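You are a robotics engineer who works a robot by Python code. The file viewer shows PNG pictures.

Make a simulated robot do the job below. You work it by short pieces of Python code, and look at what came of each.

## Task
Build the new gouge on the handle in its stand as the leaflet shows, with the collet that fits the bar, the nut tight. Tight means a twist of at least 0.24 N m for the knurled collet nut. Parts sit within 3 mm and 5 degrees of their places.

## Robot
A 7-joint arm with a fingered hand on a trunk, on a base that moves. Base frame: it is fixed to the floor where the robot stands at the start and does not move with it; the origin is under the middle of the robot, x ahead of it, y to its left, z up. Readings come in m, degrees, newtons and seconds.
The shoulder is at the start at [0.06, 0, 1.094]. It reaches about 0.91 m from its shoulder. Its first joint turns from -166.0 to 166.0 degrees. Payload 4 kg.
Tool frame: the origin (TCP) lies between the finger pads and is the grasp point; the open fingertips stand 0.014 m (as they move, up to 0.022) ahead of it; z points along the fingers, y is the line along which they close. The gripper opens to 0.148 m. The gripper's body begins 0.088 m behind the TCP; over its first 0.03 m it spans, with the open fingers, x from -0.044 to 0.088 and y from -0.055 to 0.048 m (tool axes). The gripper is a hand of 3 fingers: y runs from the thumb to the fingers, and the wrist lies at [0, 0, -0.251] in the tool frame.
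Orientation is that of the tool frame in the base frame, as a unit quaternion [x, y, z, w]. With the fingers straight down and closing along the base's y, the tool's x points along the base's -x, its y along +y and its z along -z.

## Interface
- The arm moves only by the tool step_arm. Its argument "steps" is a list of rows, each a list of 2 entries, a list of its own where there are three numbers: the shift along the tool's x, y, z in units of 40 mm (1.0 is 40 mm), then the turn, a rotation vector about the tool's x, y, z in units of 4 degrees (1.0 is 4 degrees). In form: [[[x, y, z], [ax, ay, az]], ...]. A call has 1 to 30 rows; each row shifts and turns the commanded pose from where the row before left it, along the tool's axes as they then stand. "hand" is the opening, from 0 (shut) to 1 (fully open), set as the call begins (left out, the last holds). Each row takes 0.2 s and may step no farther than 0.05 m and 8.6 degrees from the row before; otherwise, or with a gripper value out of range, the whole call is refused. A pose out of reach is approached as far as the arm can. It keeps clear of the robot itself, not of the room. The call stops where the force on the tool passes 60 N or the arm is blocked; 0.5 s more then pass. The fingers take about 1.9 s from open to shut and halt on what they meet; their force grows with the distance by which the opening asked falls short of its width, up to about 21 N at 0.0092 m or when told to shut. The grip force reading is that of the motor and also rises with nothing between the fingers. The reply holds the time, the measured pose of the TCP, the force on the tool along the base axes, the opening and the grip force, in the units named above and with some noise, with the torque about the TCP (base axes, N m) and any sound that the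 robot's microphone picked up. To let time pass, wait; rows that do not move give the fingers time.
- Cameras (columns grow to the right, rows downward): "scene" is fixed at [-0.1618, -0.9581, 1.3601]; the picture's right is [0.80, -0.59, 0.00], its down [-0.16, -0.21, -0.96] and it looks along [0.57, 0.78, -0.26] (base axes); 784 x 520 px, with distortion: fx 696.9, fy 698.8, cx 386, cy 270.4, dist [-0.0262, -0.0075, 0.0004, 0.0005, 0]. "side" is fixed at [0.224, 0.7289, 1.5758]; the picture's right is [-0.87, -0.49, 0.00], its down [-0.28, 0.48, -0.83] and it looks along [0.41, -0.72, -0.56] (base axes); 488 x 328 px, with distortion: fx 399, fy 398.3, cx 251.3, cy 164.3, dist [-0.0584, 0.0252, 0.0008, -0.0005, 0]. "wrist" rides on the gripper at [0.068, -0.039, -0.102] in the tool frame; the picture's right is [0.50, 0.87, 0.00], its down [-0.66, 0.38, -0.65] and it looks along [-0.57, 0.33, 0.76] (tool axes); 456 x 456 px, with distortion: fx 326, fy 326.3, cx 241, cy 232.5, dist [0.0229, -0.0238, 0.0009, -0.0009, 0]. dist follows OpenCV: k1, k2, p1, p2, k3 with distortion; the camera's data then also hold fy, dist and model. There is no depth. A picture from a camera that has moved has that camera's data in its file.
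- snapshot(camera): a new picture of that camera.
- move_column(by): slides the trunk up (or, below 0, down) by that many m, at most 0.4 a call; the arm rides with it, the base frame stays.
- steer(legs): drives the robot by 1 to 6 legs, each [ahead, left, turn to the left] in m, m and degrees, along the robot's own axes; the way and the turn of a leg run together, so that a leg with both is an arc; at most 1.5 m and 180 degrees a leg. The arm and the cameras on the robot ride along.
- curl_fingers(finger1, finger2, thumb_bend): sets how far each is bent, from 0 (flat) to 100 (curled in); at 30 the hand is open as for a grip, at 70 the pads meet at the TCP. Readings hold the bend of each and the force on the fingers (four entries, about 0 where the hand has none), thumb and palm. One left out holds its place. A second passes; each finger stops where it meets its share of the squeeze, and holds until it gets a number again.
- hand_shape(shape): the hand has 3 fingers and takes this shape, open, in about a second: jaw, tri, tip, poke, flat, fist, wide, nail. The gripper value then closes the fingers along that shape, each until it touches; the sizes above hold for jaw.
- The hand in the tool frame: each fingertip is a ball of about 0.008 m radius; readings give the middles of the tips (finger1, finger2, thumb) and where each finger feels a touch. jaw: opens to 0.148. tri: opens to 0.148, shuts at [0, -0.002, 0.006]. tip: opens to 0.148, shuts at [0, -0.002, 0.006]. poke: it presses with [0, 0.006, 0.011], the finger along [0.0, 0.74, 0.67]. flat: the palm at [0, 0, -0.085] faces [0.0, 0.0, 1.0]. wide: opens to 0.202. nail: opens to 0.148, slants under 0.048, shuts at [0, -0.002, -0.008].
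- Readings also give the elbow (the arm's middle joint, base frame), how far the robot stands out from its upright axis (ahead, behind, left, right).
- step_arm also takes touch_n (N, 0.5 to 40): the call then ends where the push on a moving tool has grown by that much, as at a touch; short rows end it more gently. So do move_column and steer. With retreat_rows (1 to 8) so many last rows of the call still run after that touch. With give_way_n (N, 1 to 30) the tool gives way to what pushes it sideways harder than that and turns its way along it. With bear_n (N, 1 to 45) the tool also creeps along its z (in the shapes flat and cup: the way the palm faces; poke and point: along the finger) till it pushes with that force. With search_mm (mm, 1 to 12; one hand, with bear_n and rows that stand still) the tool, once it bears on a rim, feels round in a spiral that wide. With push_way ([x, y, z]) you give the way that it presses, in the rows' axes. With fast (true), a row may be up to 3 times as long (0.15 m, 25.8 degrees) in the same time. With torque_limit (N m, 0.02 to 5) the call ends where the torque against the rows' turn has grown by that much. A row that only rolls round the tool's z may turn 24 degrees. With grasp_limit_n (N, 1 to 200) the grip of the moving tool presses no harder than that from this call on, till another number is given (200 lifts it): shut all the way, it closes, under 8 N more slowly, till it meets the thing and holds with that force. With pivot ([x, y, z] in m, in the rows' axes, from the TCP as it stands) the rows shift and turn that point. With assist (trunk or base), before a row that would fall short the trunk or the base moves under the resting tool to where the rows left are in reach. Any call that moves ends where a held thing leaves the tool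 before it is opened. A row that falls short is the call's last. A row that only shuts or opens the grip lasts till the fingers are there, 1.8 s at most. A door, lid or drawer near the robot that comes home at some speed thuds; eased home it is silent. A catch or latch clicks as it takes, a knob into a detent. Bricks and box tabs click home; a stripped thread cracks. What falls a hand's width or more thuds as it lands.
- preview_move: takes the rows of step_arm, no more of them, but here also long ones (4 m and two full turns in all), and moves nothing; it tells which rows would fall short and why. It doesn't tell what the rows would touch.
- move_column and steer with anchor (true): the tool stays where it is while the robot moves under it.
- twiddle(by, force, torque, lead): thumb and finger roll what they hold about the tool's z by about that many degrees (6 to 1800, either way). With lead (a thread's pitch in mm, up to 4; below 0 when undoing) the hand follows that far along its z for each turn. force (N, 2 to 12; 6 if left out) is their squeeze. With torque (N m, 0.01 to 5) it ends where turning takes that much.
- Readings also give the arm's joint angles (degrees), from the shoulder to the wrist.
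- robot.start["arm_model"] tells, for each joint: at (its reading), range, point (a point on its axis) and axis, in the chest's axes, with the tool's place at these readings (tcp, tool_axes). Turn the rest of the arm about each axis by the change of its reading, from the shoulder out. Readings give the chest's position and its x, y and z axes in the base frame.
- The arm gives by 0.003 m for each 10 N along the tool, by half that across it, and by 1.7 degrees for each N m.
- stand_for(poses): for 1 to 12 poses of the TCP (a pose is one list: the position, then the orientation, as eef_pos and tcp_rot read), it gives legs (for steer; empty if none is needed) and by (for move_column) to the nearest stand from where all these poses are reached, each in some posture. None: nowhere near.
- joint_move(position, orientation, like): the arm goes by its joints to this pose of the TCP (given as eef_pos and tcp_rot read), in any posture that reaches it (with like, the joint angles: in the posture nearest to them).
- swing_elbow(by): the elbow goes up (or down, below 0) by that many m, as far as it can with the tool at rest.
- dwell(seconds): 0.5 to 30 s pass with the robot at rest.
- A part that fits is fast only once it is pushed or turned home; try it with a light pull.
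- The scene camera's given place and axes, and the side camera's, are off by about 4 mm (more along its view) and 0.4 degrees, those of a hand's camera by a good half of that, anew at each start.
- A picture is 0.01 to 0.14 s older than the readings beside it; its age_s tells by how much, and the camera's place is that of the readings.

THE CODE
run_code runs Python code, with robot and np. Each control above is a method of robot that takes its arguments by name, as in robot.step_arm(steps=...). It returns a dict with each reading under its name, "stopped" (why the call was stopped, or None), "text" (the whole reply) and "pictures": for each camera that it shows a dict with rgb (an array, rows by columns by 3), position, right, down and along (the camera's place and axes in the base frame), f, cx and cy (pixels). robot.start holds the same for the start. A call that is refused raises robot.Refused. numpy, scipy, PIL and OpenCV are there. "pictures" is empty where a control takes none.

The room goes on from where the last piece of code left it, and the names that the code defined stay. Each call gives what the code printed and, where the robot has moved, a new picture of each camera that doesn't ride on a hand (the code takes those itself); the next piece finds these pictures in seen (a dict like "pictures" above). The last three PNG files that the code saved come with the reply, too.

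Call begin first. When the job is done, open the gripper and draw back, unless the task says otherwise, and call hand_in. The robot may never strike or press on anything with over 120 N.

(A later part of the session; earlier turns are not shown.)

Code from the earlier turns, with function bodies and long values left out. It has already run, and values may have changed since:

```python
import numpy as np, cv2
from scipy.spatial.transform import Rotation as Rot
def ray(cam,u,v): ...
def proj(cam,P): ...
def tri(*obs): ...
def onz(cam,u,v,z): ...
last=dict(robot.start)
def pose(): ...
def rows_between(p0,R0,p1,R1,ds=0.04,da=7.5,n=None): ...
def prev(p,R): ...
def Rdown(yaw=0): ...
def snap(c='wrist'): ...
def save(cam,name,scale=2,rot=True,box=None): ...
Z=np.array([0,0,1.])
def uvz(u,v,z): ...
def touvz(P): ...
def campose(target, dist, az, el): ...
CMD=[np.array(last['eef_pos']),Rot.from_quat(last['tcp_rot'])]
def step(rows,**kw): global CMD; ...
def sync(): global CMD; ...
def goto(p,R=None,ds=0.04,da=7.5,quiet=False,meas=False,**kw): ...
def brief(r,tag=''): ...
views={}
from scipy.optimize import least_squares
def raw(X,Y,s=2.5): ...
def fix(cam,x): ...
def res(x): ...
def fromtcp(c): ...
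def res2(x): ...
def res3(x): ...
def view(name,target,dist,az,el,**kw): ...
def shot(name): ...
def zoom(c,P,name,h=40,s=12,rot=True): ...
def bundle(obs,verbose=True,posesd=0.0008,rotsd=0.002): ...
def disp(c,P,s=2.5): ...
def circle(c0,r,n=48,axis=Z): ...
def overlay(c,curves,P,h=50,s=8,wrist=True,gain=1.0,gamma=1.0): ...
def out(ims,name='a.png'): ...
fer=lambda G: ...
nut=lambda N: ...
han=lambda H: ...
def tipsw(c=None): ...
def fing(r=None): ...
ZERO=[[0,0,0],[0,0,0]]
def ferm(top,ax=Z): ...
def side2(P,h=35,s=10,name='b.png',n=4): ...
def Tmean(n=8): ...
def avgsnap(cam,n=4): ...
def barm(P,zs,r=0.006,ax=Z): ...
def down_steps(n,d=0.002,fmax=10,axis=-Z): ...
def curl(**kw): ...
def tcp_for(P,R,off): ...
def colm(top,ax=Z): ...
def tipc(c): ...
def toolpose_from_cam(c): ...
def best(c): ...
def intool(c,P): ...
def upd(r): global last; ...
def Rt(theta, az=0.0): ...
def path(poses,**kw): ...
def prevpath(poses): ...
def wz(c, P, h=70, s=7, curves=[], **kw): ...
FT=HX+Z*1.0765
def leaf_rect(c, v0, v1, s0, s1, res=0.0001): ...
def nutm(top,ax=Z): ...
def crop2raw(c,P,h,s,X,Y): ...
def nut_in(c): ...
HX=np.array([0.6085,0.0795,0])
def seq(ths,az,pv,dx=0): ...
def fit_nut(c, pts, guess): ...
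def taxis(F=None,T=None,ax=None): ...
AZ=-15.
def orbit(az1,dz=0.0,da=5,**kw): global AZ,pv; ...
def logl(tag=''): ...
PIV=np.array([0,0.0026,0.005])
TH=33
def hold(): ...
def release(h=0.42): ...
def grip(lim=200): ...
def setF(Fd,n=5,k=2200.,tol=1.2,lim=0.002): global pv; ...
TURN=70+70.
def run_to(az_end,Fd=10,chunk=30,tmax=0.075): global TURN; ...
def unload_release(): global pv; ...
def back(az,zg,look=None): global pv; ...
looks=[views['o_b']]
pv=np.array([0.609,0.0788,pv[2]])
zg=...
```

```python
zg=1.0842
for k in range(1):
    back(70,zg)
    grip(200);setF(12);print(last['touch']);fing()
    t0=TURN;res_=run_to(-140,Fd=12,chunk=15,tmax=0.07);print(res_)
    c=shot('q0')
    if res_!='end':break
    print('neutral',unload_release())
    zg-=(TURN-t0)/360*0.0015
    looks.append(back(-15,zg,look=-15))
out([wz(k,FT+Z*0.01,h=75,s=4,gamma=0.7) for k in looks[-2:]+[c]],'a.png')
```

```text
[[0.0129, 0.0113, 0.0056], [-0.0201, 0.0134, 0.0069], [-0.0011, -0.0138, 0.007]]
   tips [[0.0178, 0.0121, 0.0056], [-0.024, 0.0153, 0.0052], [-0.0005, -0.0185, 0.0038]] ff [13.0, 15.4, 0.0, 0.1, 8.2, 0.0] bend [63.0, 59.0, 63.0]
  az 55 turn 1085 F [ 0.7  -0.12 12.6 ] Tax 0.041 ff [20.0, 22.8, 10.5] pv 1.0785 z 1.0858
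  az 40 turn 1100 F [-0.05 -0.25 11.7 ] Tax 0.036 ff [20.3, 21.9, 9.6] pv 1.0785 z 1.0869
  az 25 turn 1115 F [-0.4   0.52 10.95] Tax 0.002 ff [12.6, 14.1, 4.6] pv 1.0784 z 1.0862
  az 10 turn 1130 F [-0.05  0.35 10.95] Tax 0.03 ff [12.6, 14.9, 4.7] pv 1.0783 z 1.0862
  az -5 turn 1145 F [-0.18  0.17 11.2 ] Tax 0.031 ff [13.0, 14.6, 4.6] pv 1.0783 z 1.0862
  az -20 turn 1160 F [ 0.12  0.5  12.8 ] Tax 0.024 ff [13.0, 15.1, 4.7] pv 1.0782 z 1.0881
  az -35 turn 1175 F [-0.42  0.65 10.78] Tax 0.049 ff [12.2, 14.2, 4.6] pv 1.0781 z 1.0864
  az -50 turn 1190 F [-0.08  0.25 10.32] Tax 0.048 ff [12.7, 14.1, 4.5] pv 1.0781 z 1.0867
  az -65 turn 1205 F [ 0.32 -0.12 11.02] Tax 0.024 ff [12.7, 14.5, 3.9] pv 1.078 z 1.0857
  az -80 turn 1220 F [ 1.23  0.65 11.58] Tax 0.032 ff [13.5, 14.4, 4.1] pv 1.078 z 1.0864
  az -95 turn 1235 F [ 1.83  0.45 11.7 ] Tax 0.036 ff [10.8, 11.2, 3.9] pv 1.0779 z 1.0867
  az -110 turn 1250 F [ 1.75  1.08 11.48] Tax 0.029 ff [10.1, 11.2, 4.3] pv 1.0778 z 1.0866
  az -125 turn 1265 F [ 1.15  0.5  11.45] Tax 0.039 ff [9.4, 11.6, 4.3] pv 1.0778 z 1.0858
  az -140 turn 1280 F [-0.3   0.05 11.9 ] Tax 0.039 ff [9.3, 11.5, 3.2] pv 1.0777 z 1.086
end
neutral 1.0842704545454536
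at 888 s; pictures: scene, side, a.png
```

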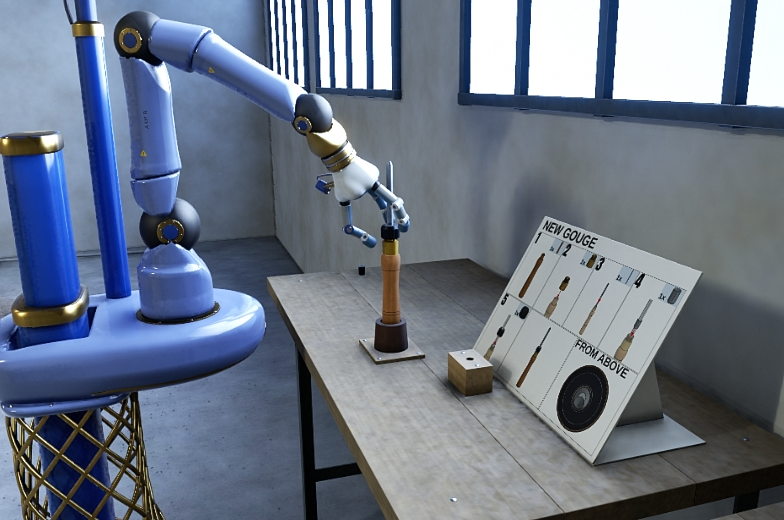

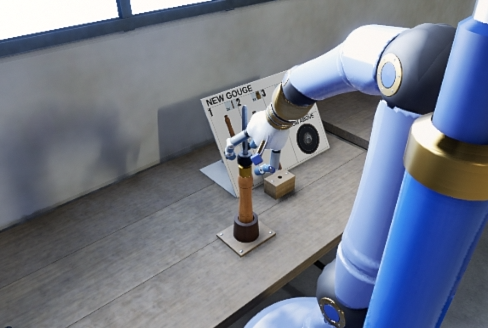

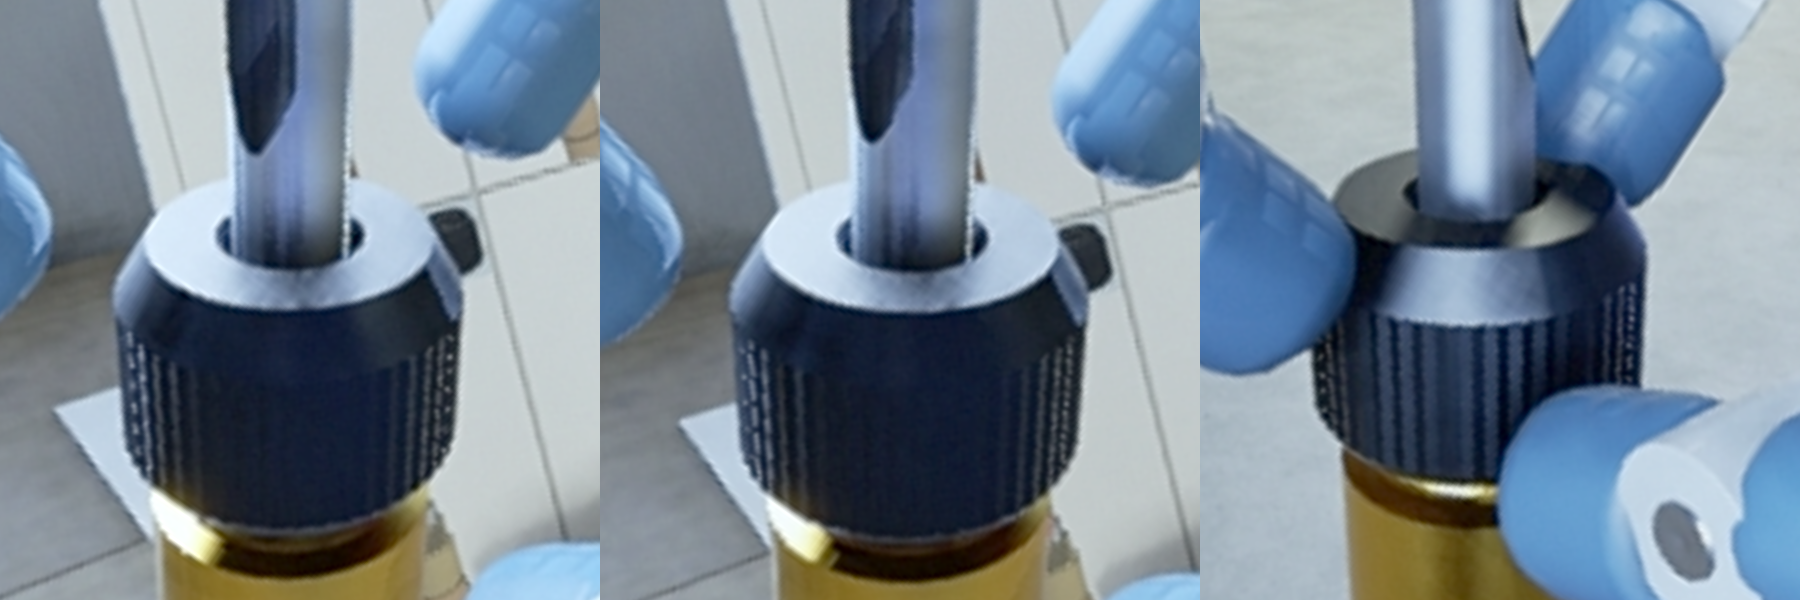

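```python
def nut_from_tips(n=3):
    Ts=[]
    for i in range(n):
        r=step([ZERO]);Ts.append(r['fingertips'])
    R=CMD[1];T=R.apply(np.mean(Ts,0)-PIV)
    s=least_squares(lambda x:np.hypot(T[:,0]-x[0],T[:,1]-x[1])-x[2],[0,0,0.023]);return s.x,T[:,2]
back(70,zg)
grip(8);x,zs=nut_from_tips();print(x*1000,zs*1000,last['finger forces'])
release(0.36);pv=pv+np.array([x[0],x[1],0]);hold();print(pv)
grip(200);x,zs=nut_from_tips();print(x*1000,zs*1000,last['finger forces'])
setF(12);print(last['touch']);fing()
t0=TURN;res_=run_to(-140,Fd=12,chunk=15,tmax=0.07);print(res_)
c=shot('q1')
out([wz(k,FT+Z*0.01,h=75,s=5,gamma=0.7) for k in [c]],'a.png')
side2(HX+Z*1.13,h=60,s=6)
```

```text
[ 2.97176041  2.45537075 21.70781091] [  5.14901008   5.67627951 -12.73251988] [3.1, 4.3, 0.0, 0.0, 3.6, 0.0]
[0.61197176 0.08125537 1.083325  ]
[ 1.78577619  0.20906393 22.24258211] [  4.84294501   5.48348464 -15.69094028] [3.3, 5.3, 0.0, 0.0, 3.6, 0.0]
[[0.0146, 0.0119, 0.0078], [-0.0192, 0.0123, 0.0065], [-0.0015, -0.017, 0.0081]]
   tips [[0.0193, 0.0135, 0.0047], [-0.0218, 0.0144, 0.0064], [-0.0001, -0.0221, 0.0045]] ff [6.0, 10.3, 0.0, 0.0, 4.5, 0.0] bend [62.0, 60.0, 61.0]
  az 55 turn 1295 F [ 0.22 -0.22 12.68] Tax 0.044 ff [8.4, 13.5, 5.0] pv 1.0767 z 1.0863
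  az 40 turn 1310 F [-0.25  0.3  11.55] Tax 0.008 ff [6.7, 11.0, 3.4] pv 1.0767 z 1.0854
  az 25 turn 1325 F [-0.15  0.22 12.  ] Tax 0.021 ff [7.0, 11.7, 3.8] pv 1.0766 z 1.0854
  az 10 turn 1340 F [ 0.48  0.25 11.22] Tax 0.027 ff [8.4, 12.9, 4.3] pv 1.0765 z 1.0851
  az -5 turn 1355 F [ 0.55  0.05 11.7 ] Tax 0.019 ff [8.1, 12.8, 4.5] pv 1.0765 z 1.085
  az -20 turn 1370 F [ 0.48  0.3  11.62] Tax 0.036 ff [6.2, 9.6, 3.1] pv 1.0764 z 1.0848
  az -35 turn 1385 F [ 0.68  0.5  10.35] Tax 0.026 ff [7.7, 11.7, 5.0] pv 1.0764 z 1.0864
  az -50 turn 1400 F [-0.2   0.82 13.  ] Tax 0.048 ff [8.5, 13.3, 5.1] pv 1.0755 z 1.0844
  az -65 turn 1415 F [ 0.2   0.02 13.1 ] Tax 0.034 ff [9.0, 14.2, 4.2] pv 1.0754 z 1.0843
  az -80 turn 1430 F [ 0.57  0.   11.6 ] Tax 0.029 ff [8.8, 13.5, 4.5] pv 1.0754 z 1.0852
  az -95 turn 1445 F [ 0.02  0.07 12.08] Tax -0.01 ff [9.3, 13.6, 4.9] pv 1.0753 z 1.0854
  az -110 turn 1460 F [ 0.28  0.32 14.92] Tax 0.054 ff [9.5, 14.5, 6.0] pv 1.0752 z 1.0849
  az -125 turn 1475 F [ 0.18  0.72 11.05] Tax 0.033 ff [6.0, 9.6, 4.1] pv 1.0762 z 1.0856
  az -140 turn 1490 F [ 0.35  0.4  10.18] Tax 0.035 ff [5.9, 8.5, 4.3] pv 1.0762 z 1.0848
end
at 950 s; pictures: scene, side, a.png, b.png
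```

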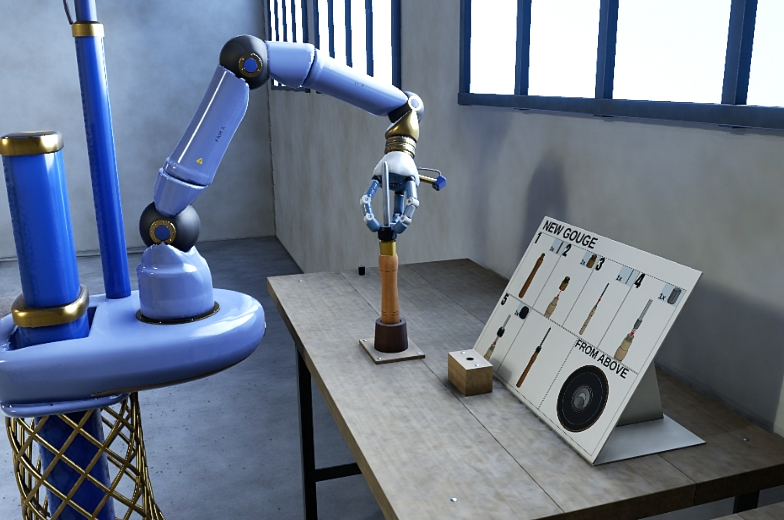

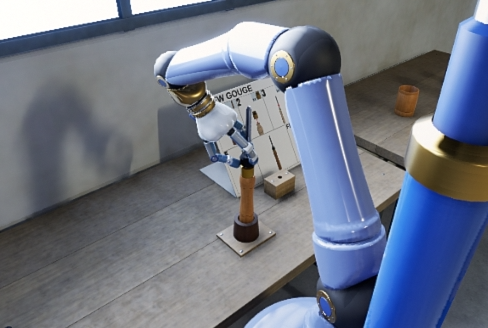

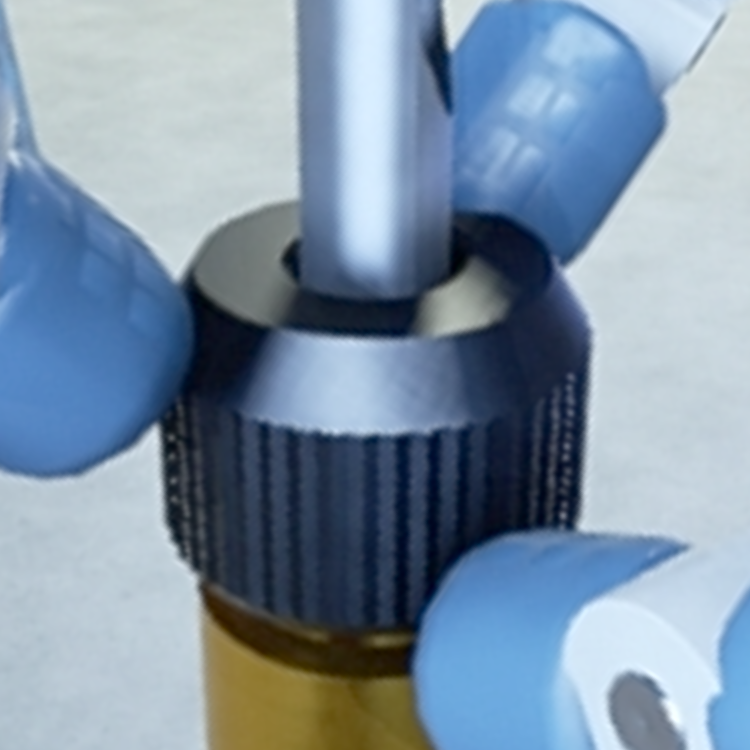

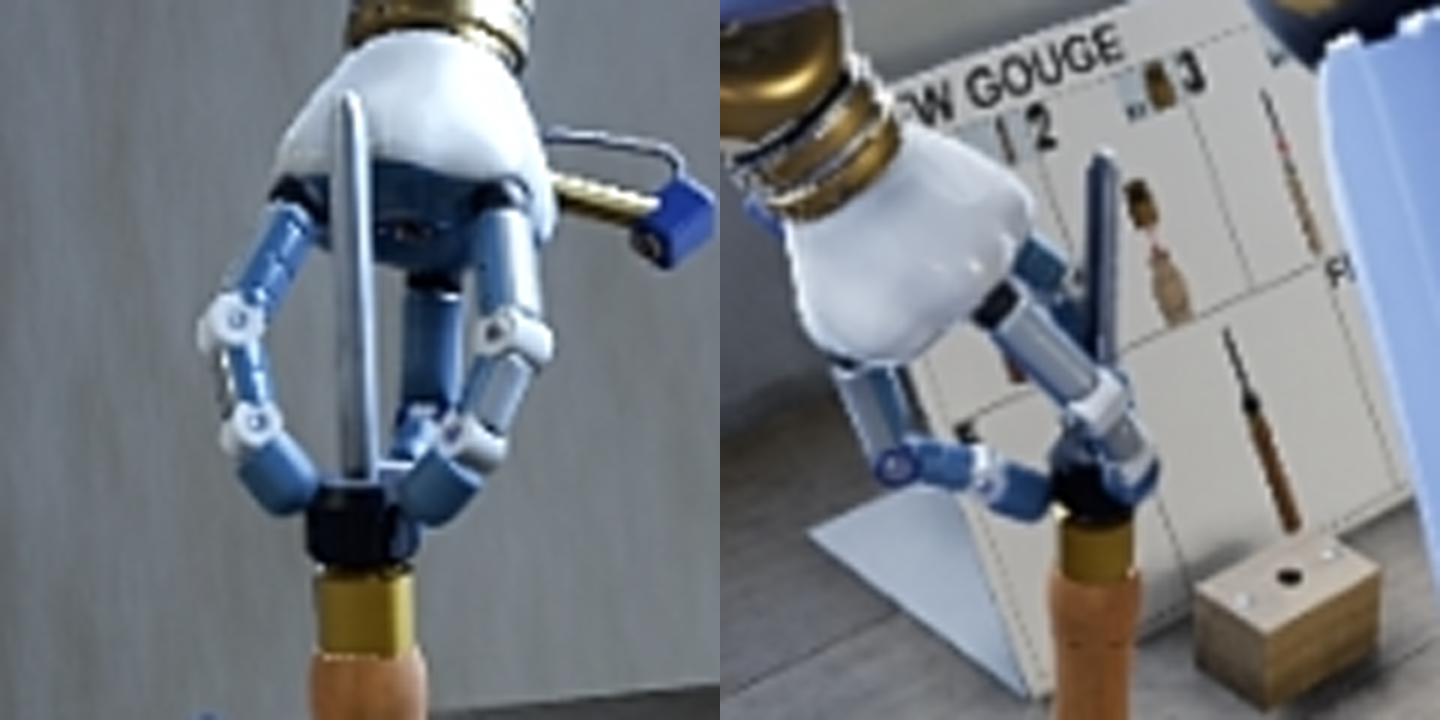

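```python
def pin(): return np.array(last['eef_pos'])+pose()[1].apply(PIV)
print('loaded',pin(),pv,np.degrees((pose()[1]*CMD[1].inv()).as_rotvec()))
print(unload_release())
errs=[];cs=[]
pv=np.array([0.609,0.079,1.083]);hold()
for a in (-140,-80,-15,70):
    orbit(a,da=7);c=shot('r%d'%a);cs.append(c)
    e=best(c)-CMD[0];errs.append(e);print(a,(e*1000).round(1),((c['tcp'][0]-CMD[0])*1000).round(1),np.degrees((pose()[1]*CMD[1].inv()).as_rotvec()).round(2),last['chest position'])
out([wz(k,FT+Z*0.0,h=75,s=3,gamma=0.7,curves=nutm(HX+Z*1.0915)+ferm(FT)[2:]) for k in cs],'a.png')
out([wz(k,FT+Z*0.0,h=75,s=3,gamma=0.7) for k in cs],'b.png')
```

```text
loaded [0.60467582 0.08015615 1.08449453] [0.61197176 0.08125537 1.07497727] [ 0.3106121  -0.17209025 -1.40699534]
1.0818499999999989
-140 [-5.8 -3.   5.5] [-5.1 -2.1  6. ] [ 0.36 -0.32 -1.39] [0.2189, 0.3518, 1.0934]
-80 [-6.6 -1.5  4.8] [-6.2 -0.4  4.4] [ 0.43 -0.54 -1.45] [0.2188, 0.3518, 1.0934]
-15 [-7.4 -1.6  5.7] [-7.6 -1.2  5.6] [ 0.37 -0.27 -1.25] [0.2188, 0.3518, 1.0934]
70 [-8.4 -2.8  4.7] [-7.5 -2.7  4.8] [ 0.3  -0.34 -1.37] [0.2189, 0.3518, 1.0934]
at 966 s; pictures: scene, side, a.png, b.png
```

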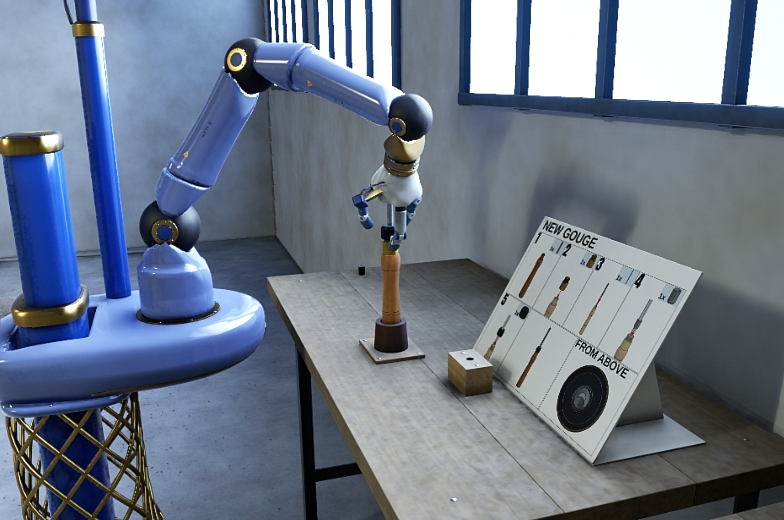

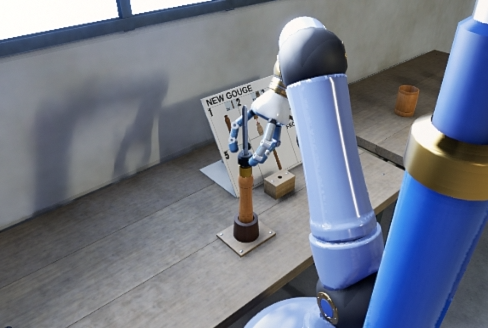

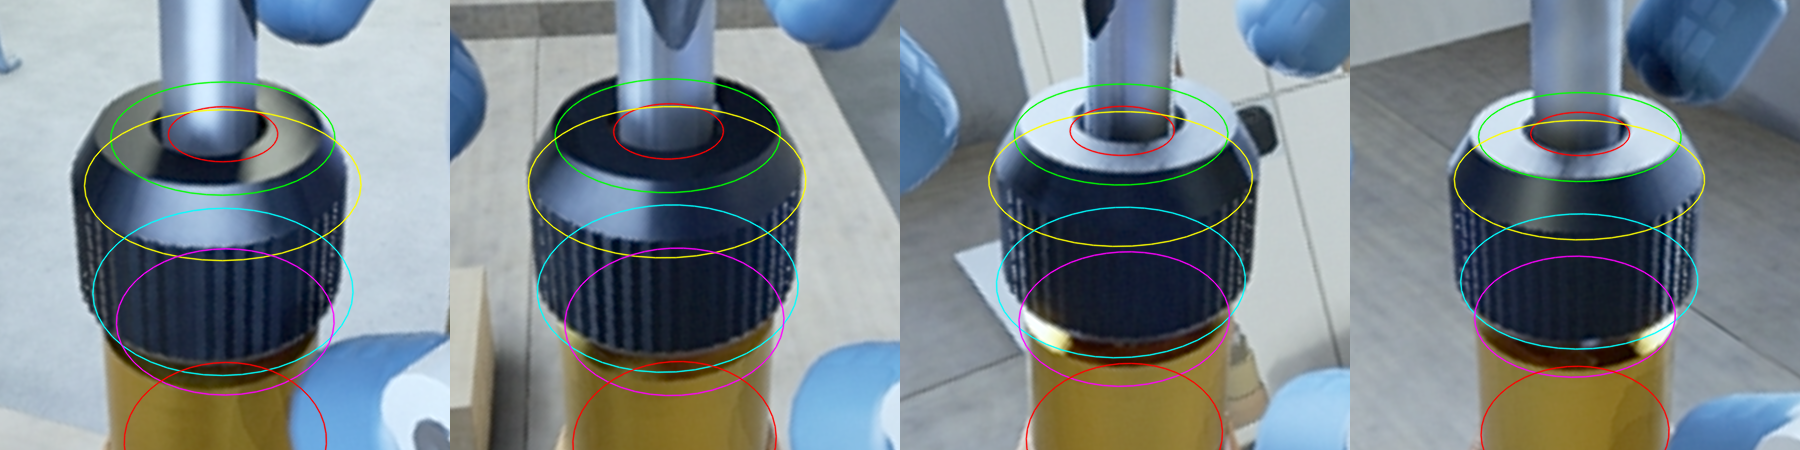

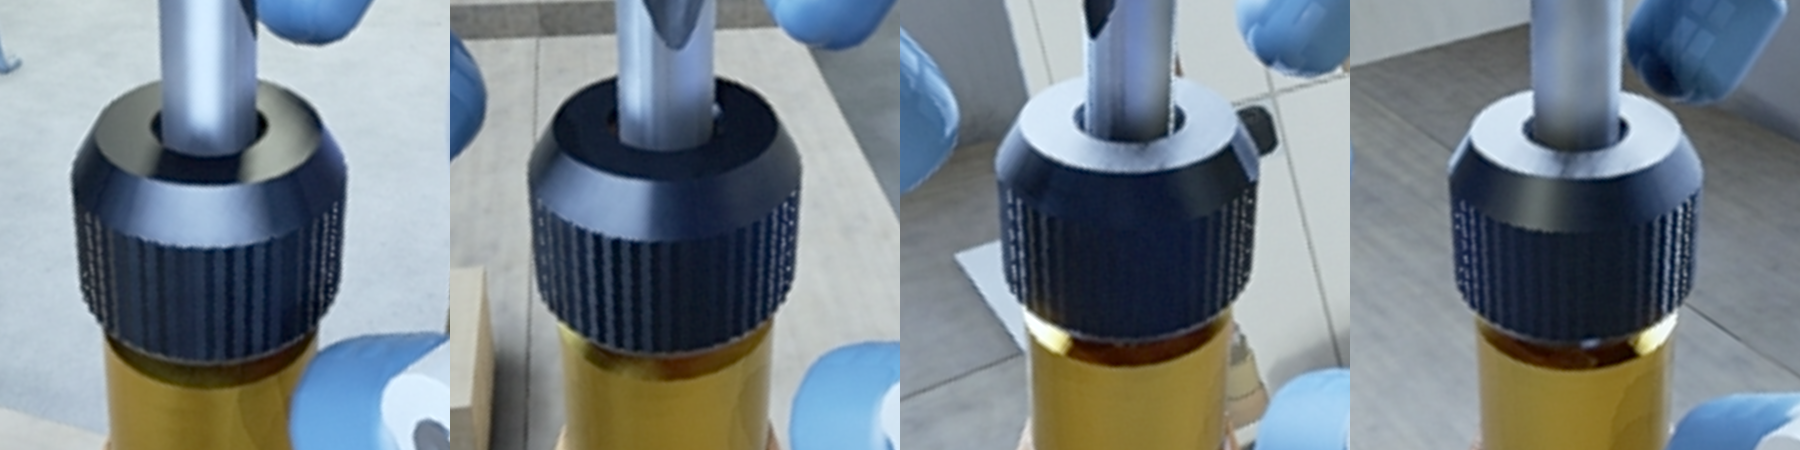

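```python
print(CMD[0], CMD[1].as_quat(), pose(), pv, TH, AZ, PIV)
print(errs)
```

```text
[0.60732282 0.07439199 1.08577729] [0.1664973  0.94425311 0.27970051 0.04931875] (array([0.5998, 0.0717, 1.0906]), Rotation.from_matrix(array([[-0.93124793,  0.30228777,  0.20346842],
                            [ 0.36436756,  0.7781518 ,  0.51158192],
                            [-0.00368436,  0.5505469 , -0.8347961 ]]))) [0.609 0.079 1.083] 33 70 [0.     0.0026 0.005 ]
[array([-0.00577452, -0.00300923,  0.00554717]), array([-0.00658622, -0.00145723,  0.00475195]), array([-0.00742695, -0.00164212,  0.00565825]), array([-0.00838732, -0.00281283,  0.00470514])]
at 966 s; pictures: none, as the robot has not moved
```

```python
def resync(n=6):
    global CMD
    Ps=[];Rs=[]
    for i in range(n):
        r=step([ZERO]);p,R=pose();Ps.append(p);Rs.append(R.as_quat())
    p=np.mean(Ps,0);R=Rot.from_quat(Rs).mean()
    d=p-CMD[0];dr=np.degrees((R*CMD[1].inv()).as_rotvec())
    CMD=[p,R];print('resync',(d*1000).round(1),dr.round(2),'sd',(np.std(Ps,0)*1000).round(2))
resync()
print('pin',CMD[0]+CMD[1].apply(PIV))
c=shot('rs1');print(best(c),toolpose_from_cam(c)[0])
top=np.array([0.6085,0.0785,1.092])
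out([wz(c,top-Z*0.012,h=90,s=5,gamma=0.7),wz(c,top-Z*0.012,h=90,s=5,gamma=0.7,curves=nutm(top)+ferm(np.array([0.6085,0.0785,1.077])))],'a.png')
side2(top-Z*0.012,h=45,s=9)
fing()
```

```text
resync [-7.5 -2.6  4.8] [ 0.3  -0.34 -1.37] sd [0. 0. 0.]
pin [0.60160329 0.0763811  1.08785744]
[0.59894964 0.07160775 1.09048429] [0.59809927 0.07141551 1.09036857]
   tips [[0.0322, 0.0187, 0.0054], [-0.0326, 0.0196, 0.0054], [0.0003, -0.0385, 0.0071]] ff [0.1, 0.0, 0.0, 0.0, 0.0, 0.0] bend [54.0, 54.0, 54.0]
at 968 s; pictures: scene, side, a.png, b.png
```

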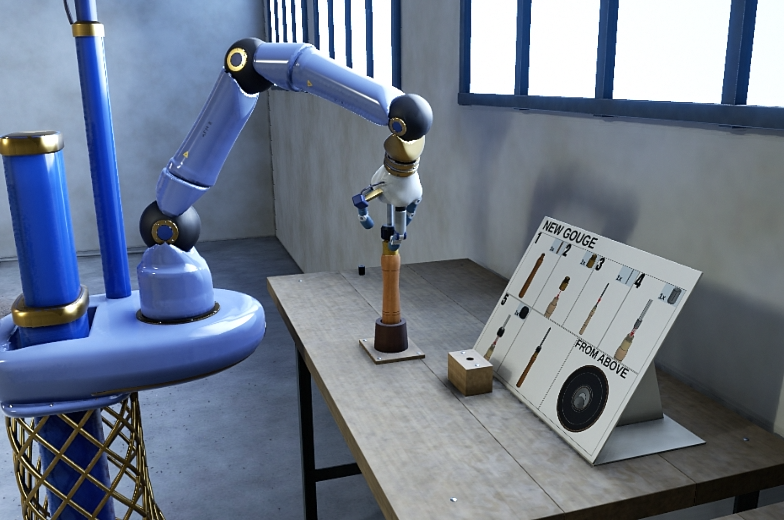

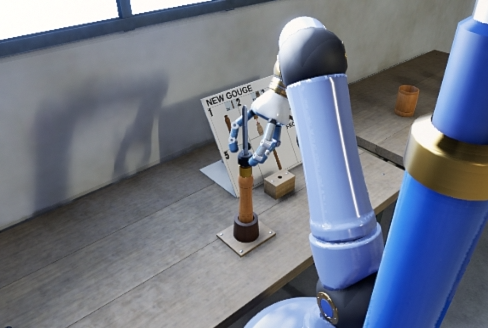

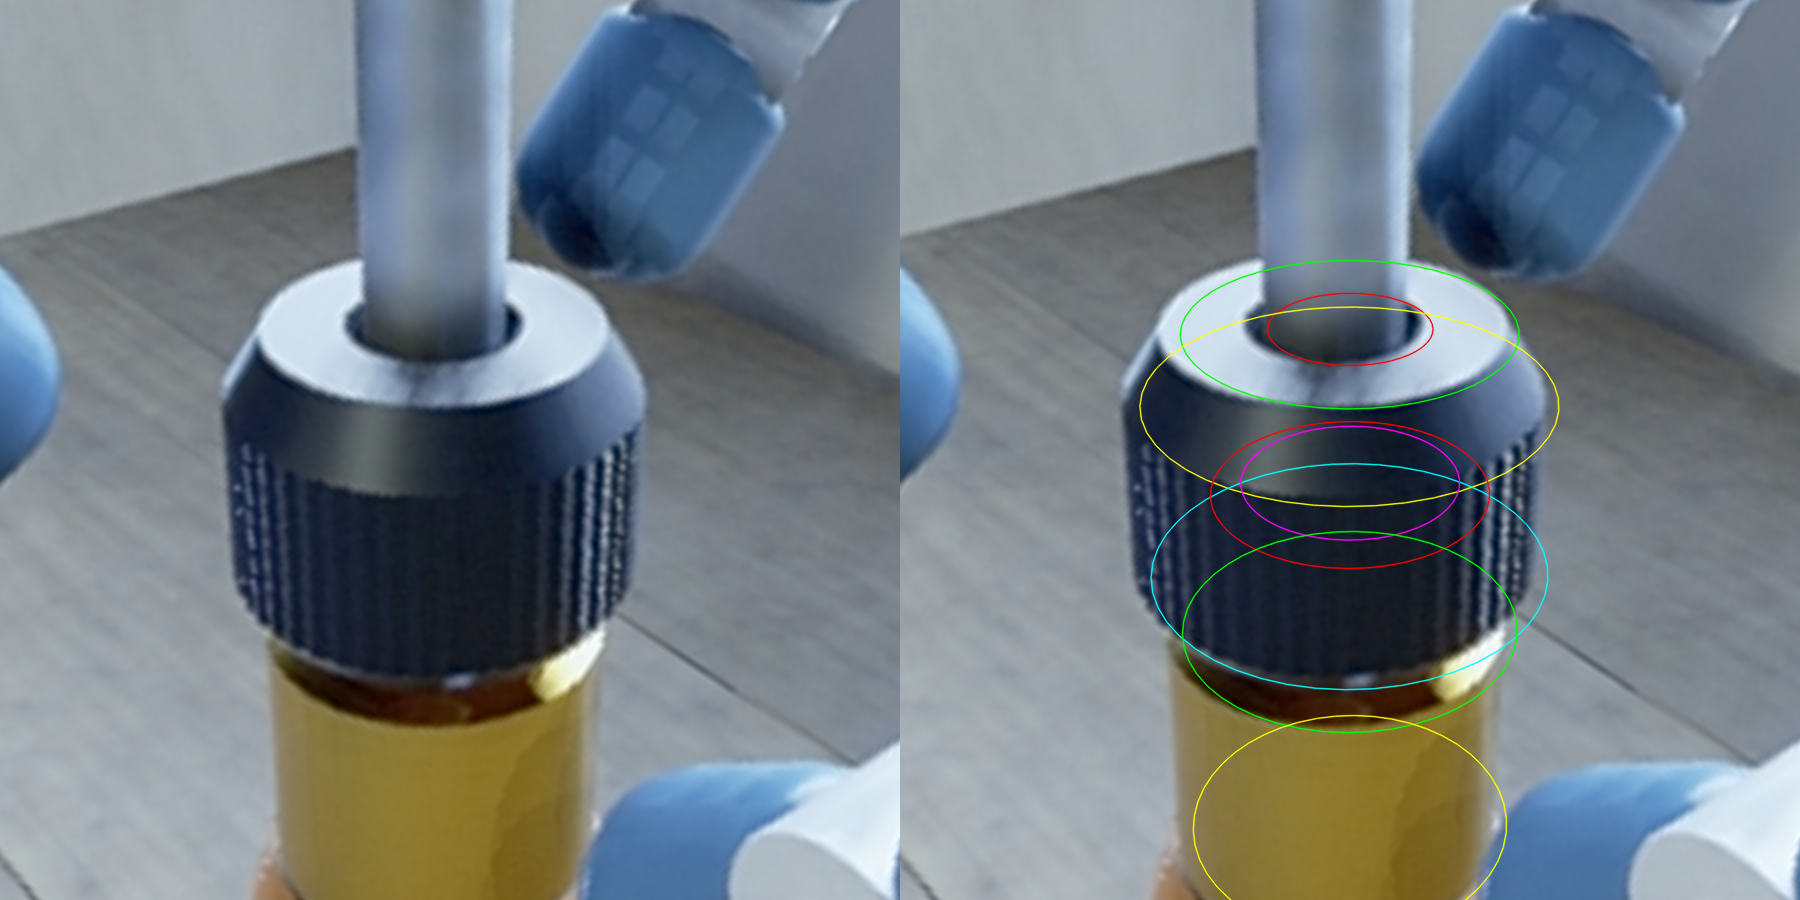

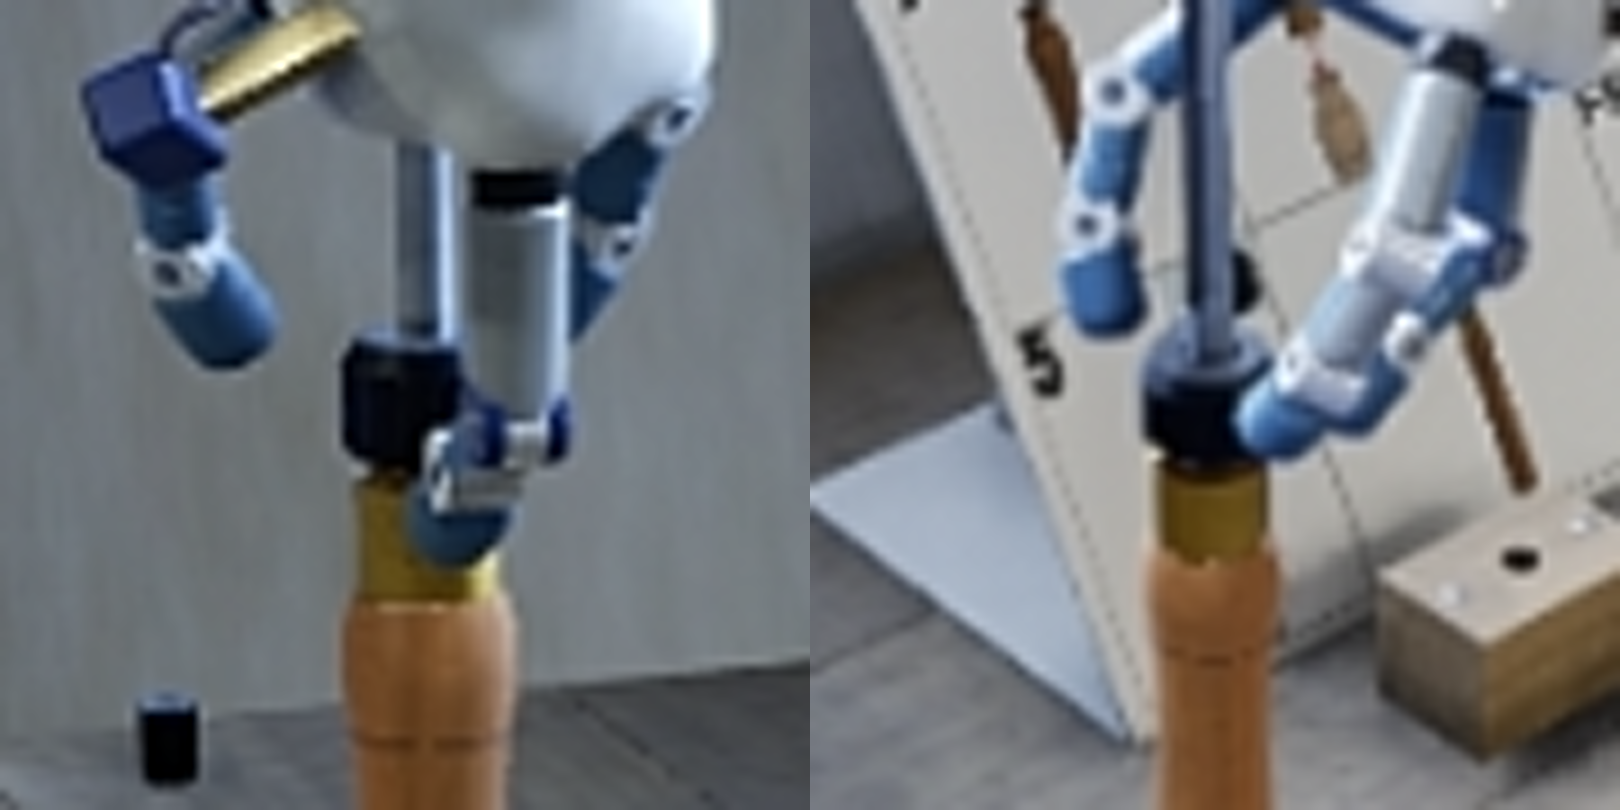

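```python
pv=np.array([0.6085,0.0795,1.083]);hold();hold()
print('pin',pin())
c=shot('pre');print('best pin',best(c)+CMD[1].apply(PIV))
logl('free')
grip();fing();logl('gripped')
print(nut_from_tips())
setF(8);logl('down')
c1=shot('g1')
res=run_to(-140,Fd=8,chunk=30,tmax=0.075);print(res)
c2=shot('g2')
out([wz(c1,top-Z*0.0,h=130,s=3,gamma=0.7),wz(c2,top-Z*0.0,h=130,s=3,gamma=0.7)],'a.png')
```

```text
pin [0.60776456 0.07971479 1.08372638]
best pin [0.60836973 0.07924733 1.0835519 ]
free az 70 F [ 0.33 -0.23  0.17] Tax 0.002 T [-0.003  0.01   0.   ] ff [0.0, 0.0, 0.1] pinch [0.6078 0.0797 1.0835] q [10.8, 26.2, -31.7, 89.7, 37.2, 92.5, -138.6]
   tips [[0.0219, 0.0123, 0.0049], [-0.0208, 0.0123, 0.0062], [0.0001, -0.0231, 0.004]] ff [11.0, 13.2, 0.0, 0.0, 12.7, 0.0] bend [61.0, 61.0, 61.0]
gripped az 70 F [-0.27 -1.27 -0.5 ] Tax 0.011 T [-0.183  0.043  0.01 ] ff [11.2, 13.8, 12.6] pinch [0.6089 0.0799 1.0837] q [10.6, 25.9, -31.7, 90.0, 37.0, 92.2, -138.6]
(array([-0.00020042,  0.00076875,  0.02275503]), array([ 0.00583632,  0.00427659, -0.01315855]))
down az 70 F [-0.17 -2.03  8.13] Tax -0.007 T [-0.12  -0.027 -0.01 ] ff [20.1, 21.8, 16.1] pinch [0.6084 0.0799 1.081 ] q [10.8, 26.1, -31.6, 90.3, 37.1, 91.8, -138.9]
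  az 40 turn 1520 F [-1.23 -1.12  7.2 ] Tax 0.042 ff [19.6, 21.4, 16.1] pv 1.0773 z 1.0801
  az 10 turn 1550 F [-1.4  -0.68  6.4 ] Tax 0.077 ff [20.5, 22.2, 15.4] pv 1.0772 z 1.0791
  az -20 turn 1580 F [-1.4   0.27  8.22] Tax 0.091 ff [20.3, 23.0, 13.5] pv 1.0761 z 1.0794
torque
at 997 s; pictures: scene, side, a.png
```

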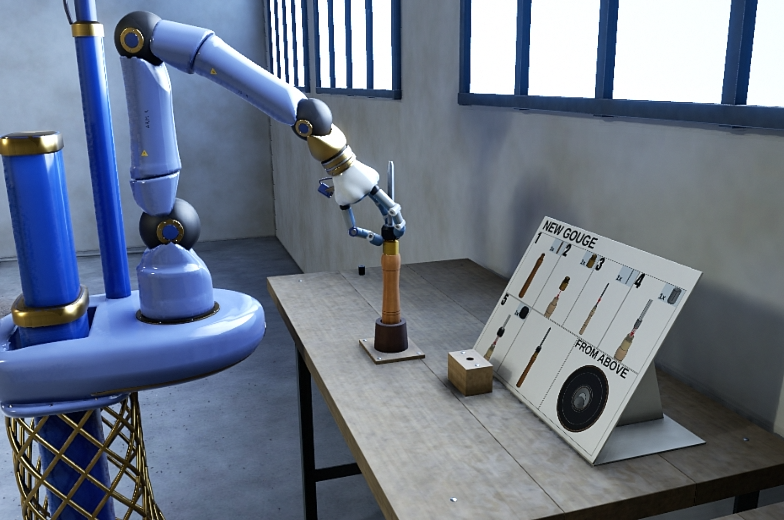

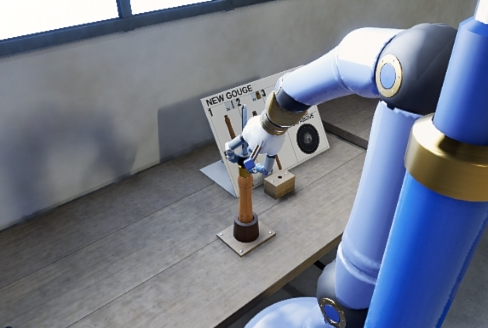

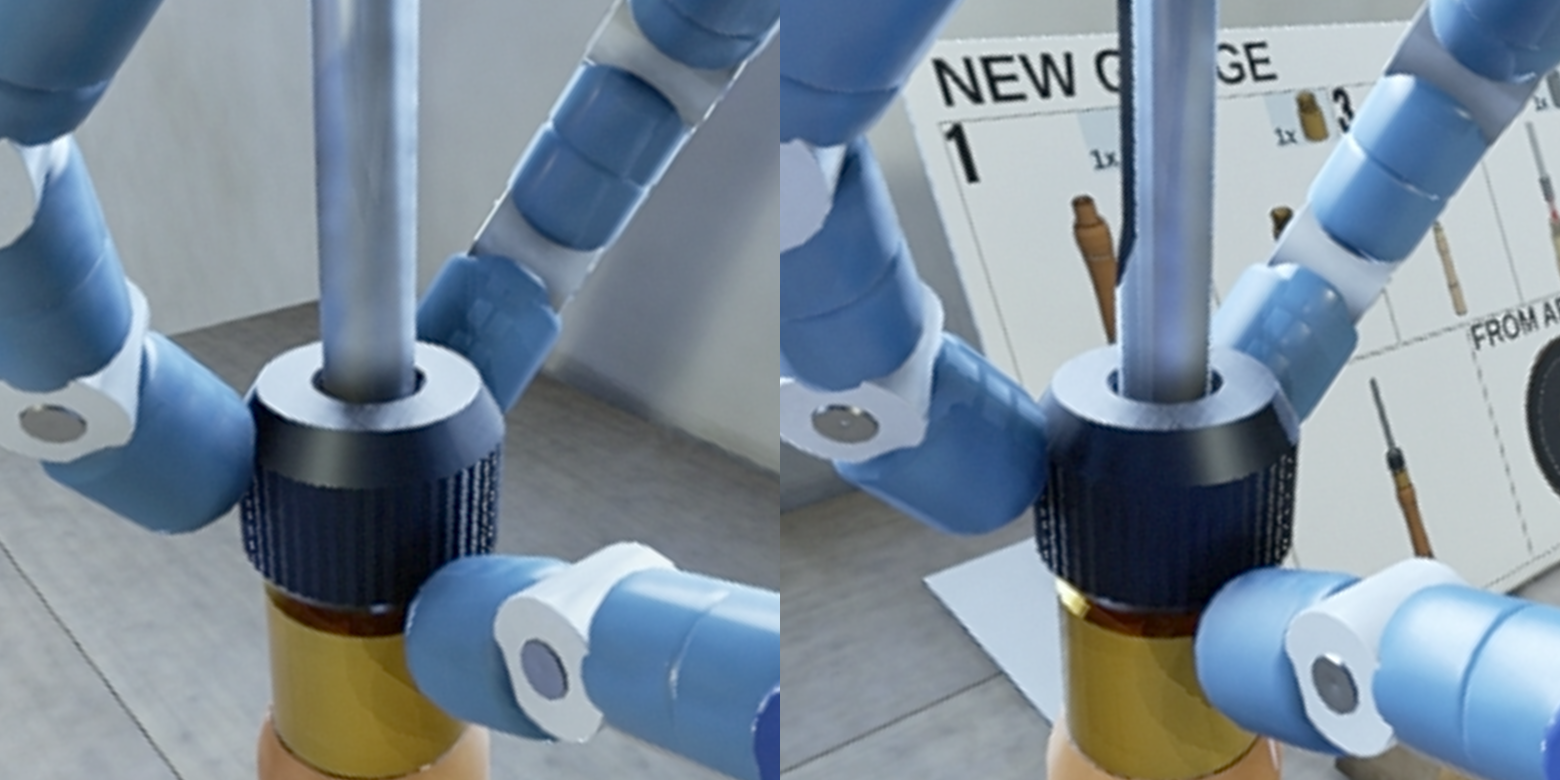

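```python
unload_release();resync(2)
pv=np.array([0.6085,0.0795,1.0835]);hold()
orbit(-60,da=6);c1=shot('l60');resync(2);hold()
orbit(-30,da=6);c2=shot('l30');resync(2);hold()
print(pin(),best(c2)+CMD[1].apply(PIV))
top=np.array([0.6085,0.0795,1.092])
out([wz(c1,top,h=130,s=3,gamma=0.7,curves=nutm(top)),wz(c2,top,h=130,s=3,gamma=0.7,curves=nutm(top))],'a.png')
side2(top-Z*0.012,h=45,s=9)
```

```text
resync [-1.3  0.7  0.5] [ 0.18 -0.15  0.1 ] sd [0. 0. 0.]
resync [ 2.1 -0.5 -0.4] [-0.1   0.19 -0.34] sd [0. 0. 0.]
resync [-0.3  0.9 -0.8] [ 0.12 -0.09  0.39] sd [0. 0. 0.]
[0.60854095 0.07903734 1.08472338] [0.60794809 0.07943615 1.08301899]
at 1011 s; pictures: scene, side, a.png, b.png
```

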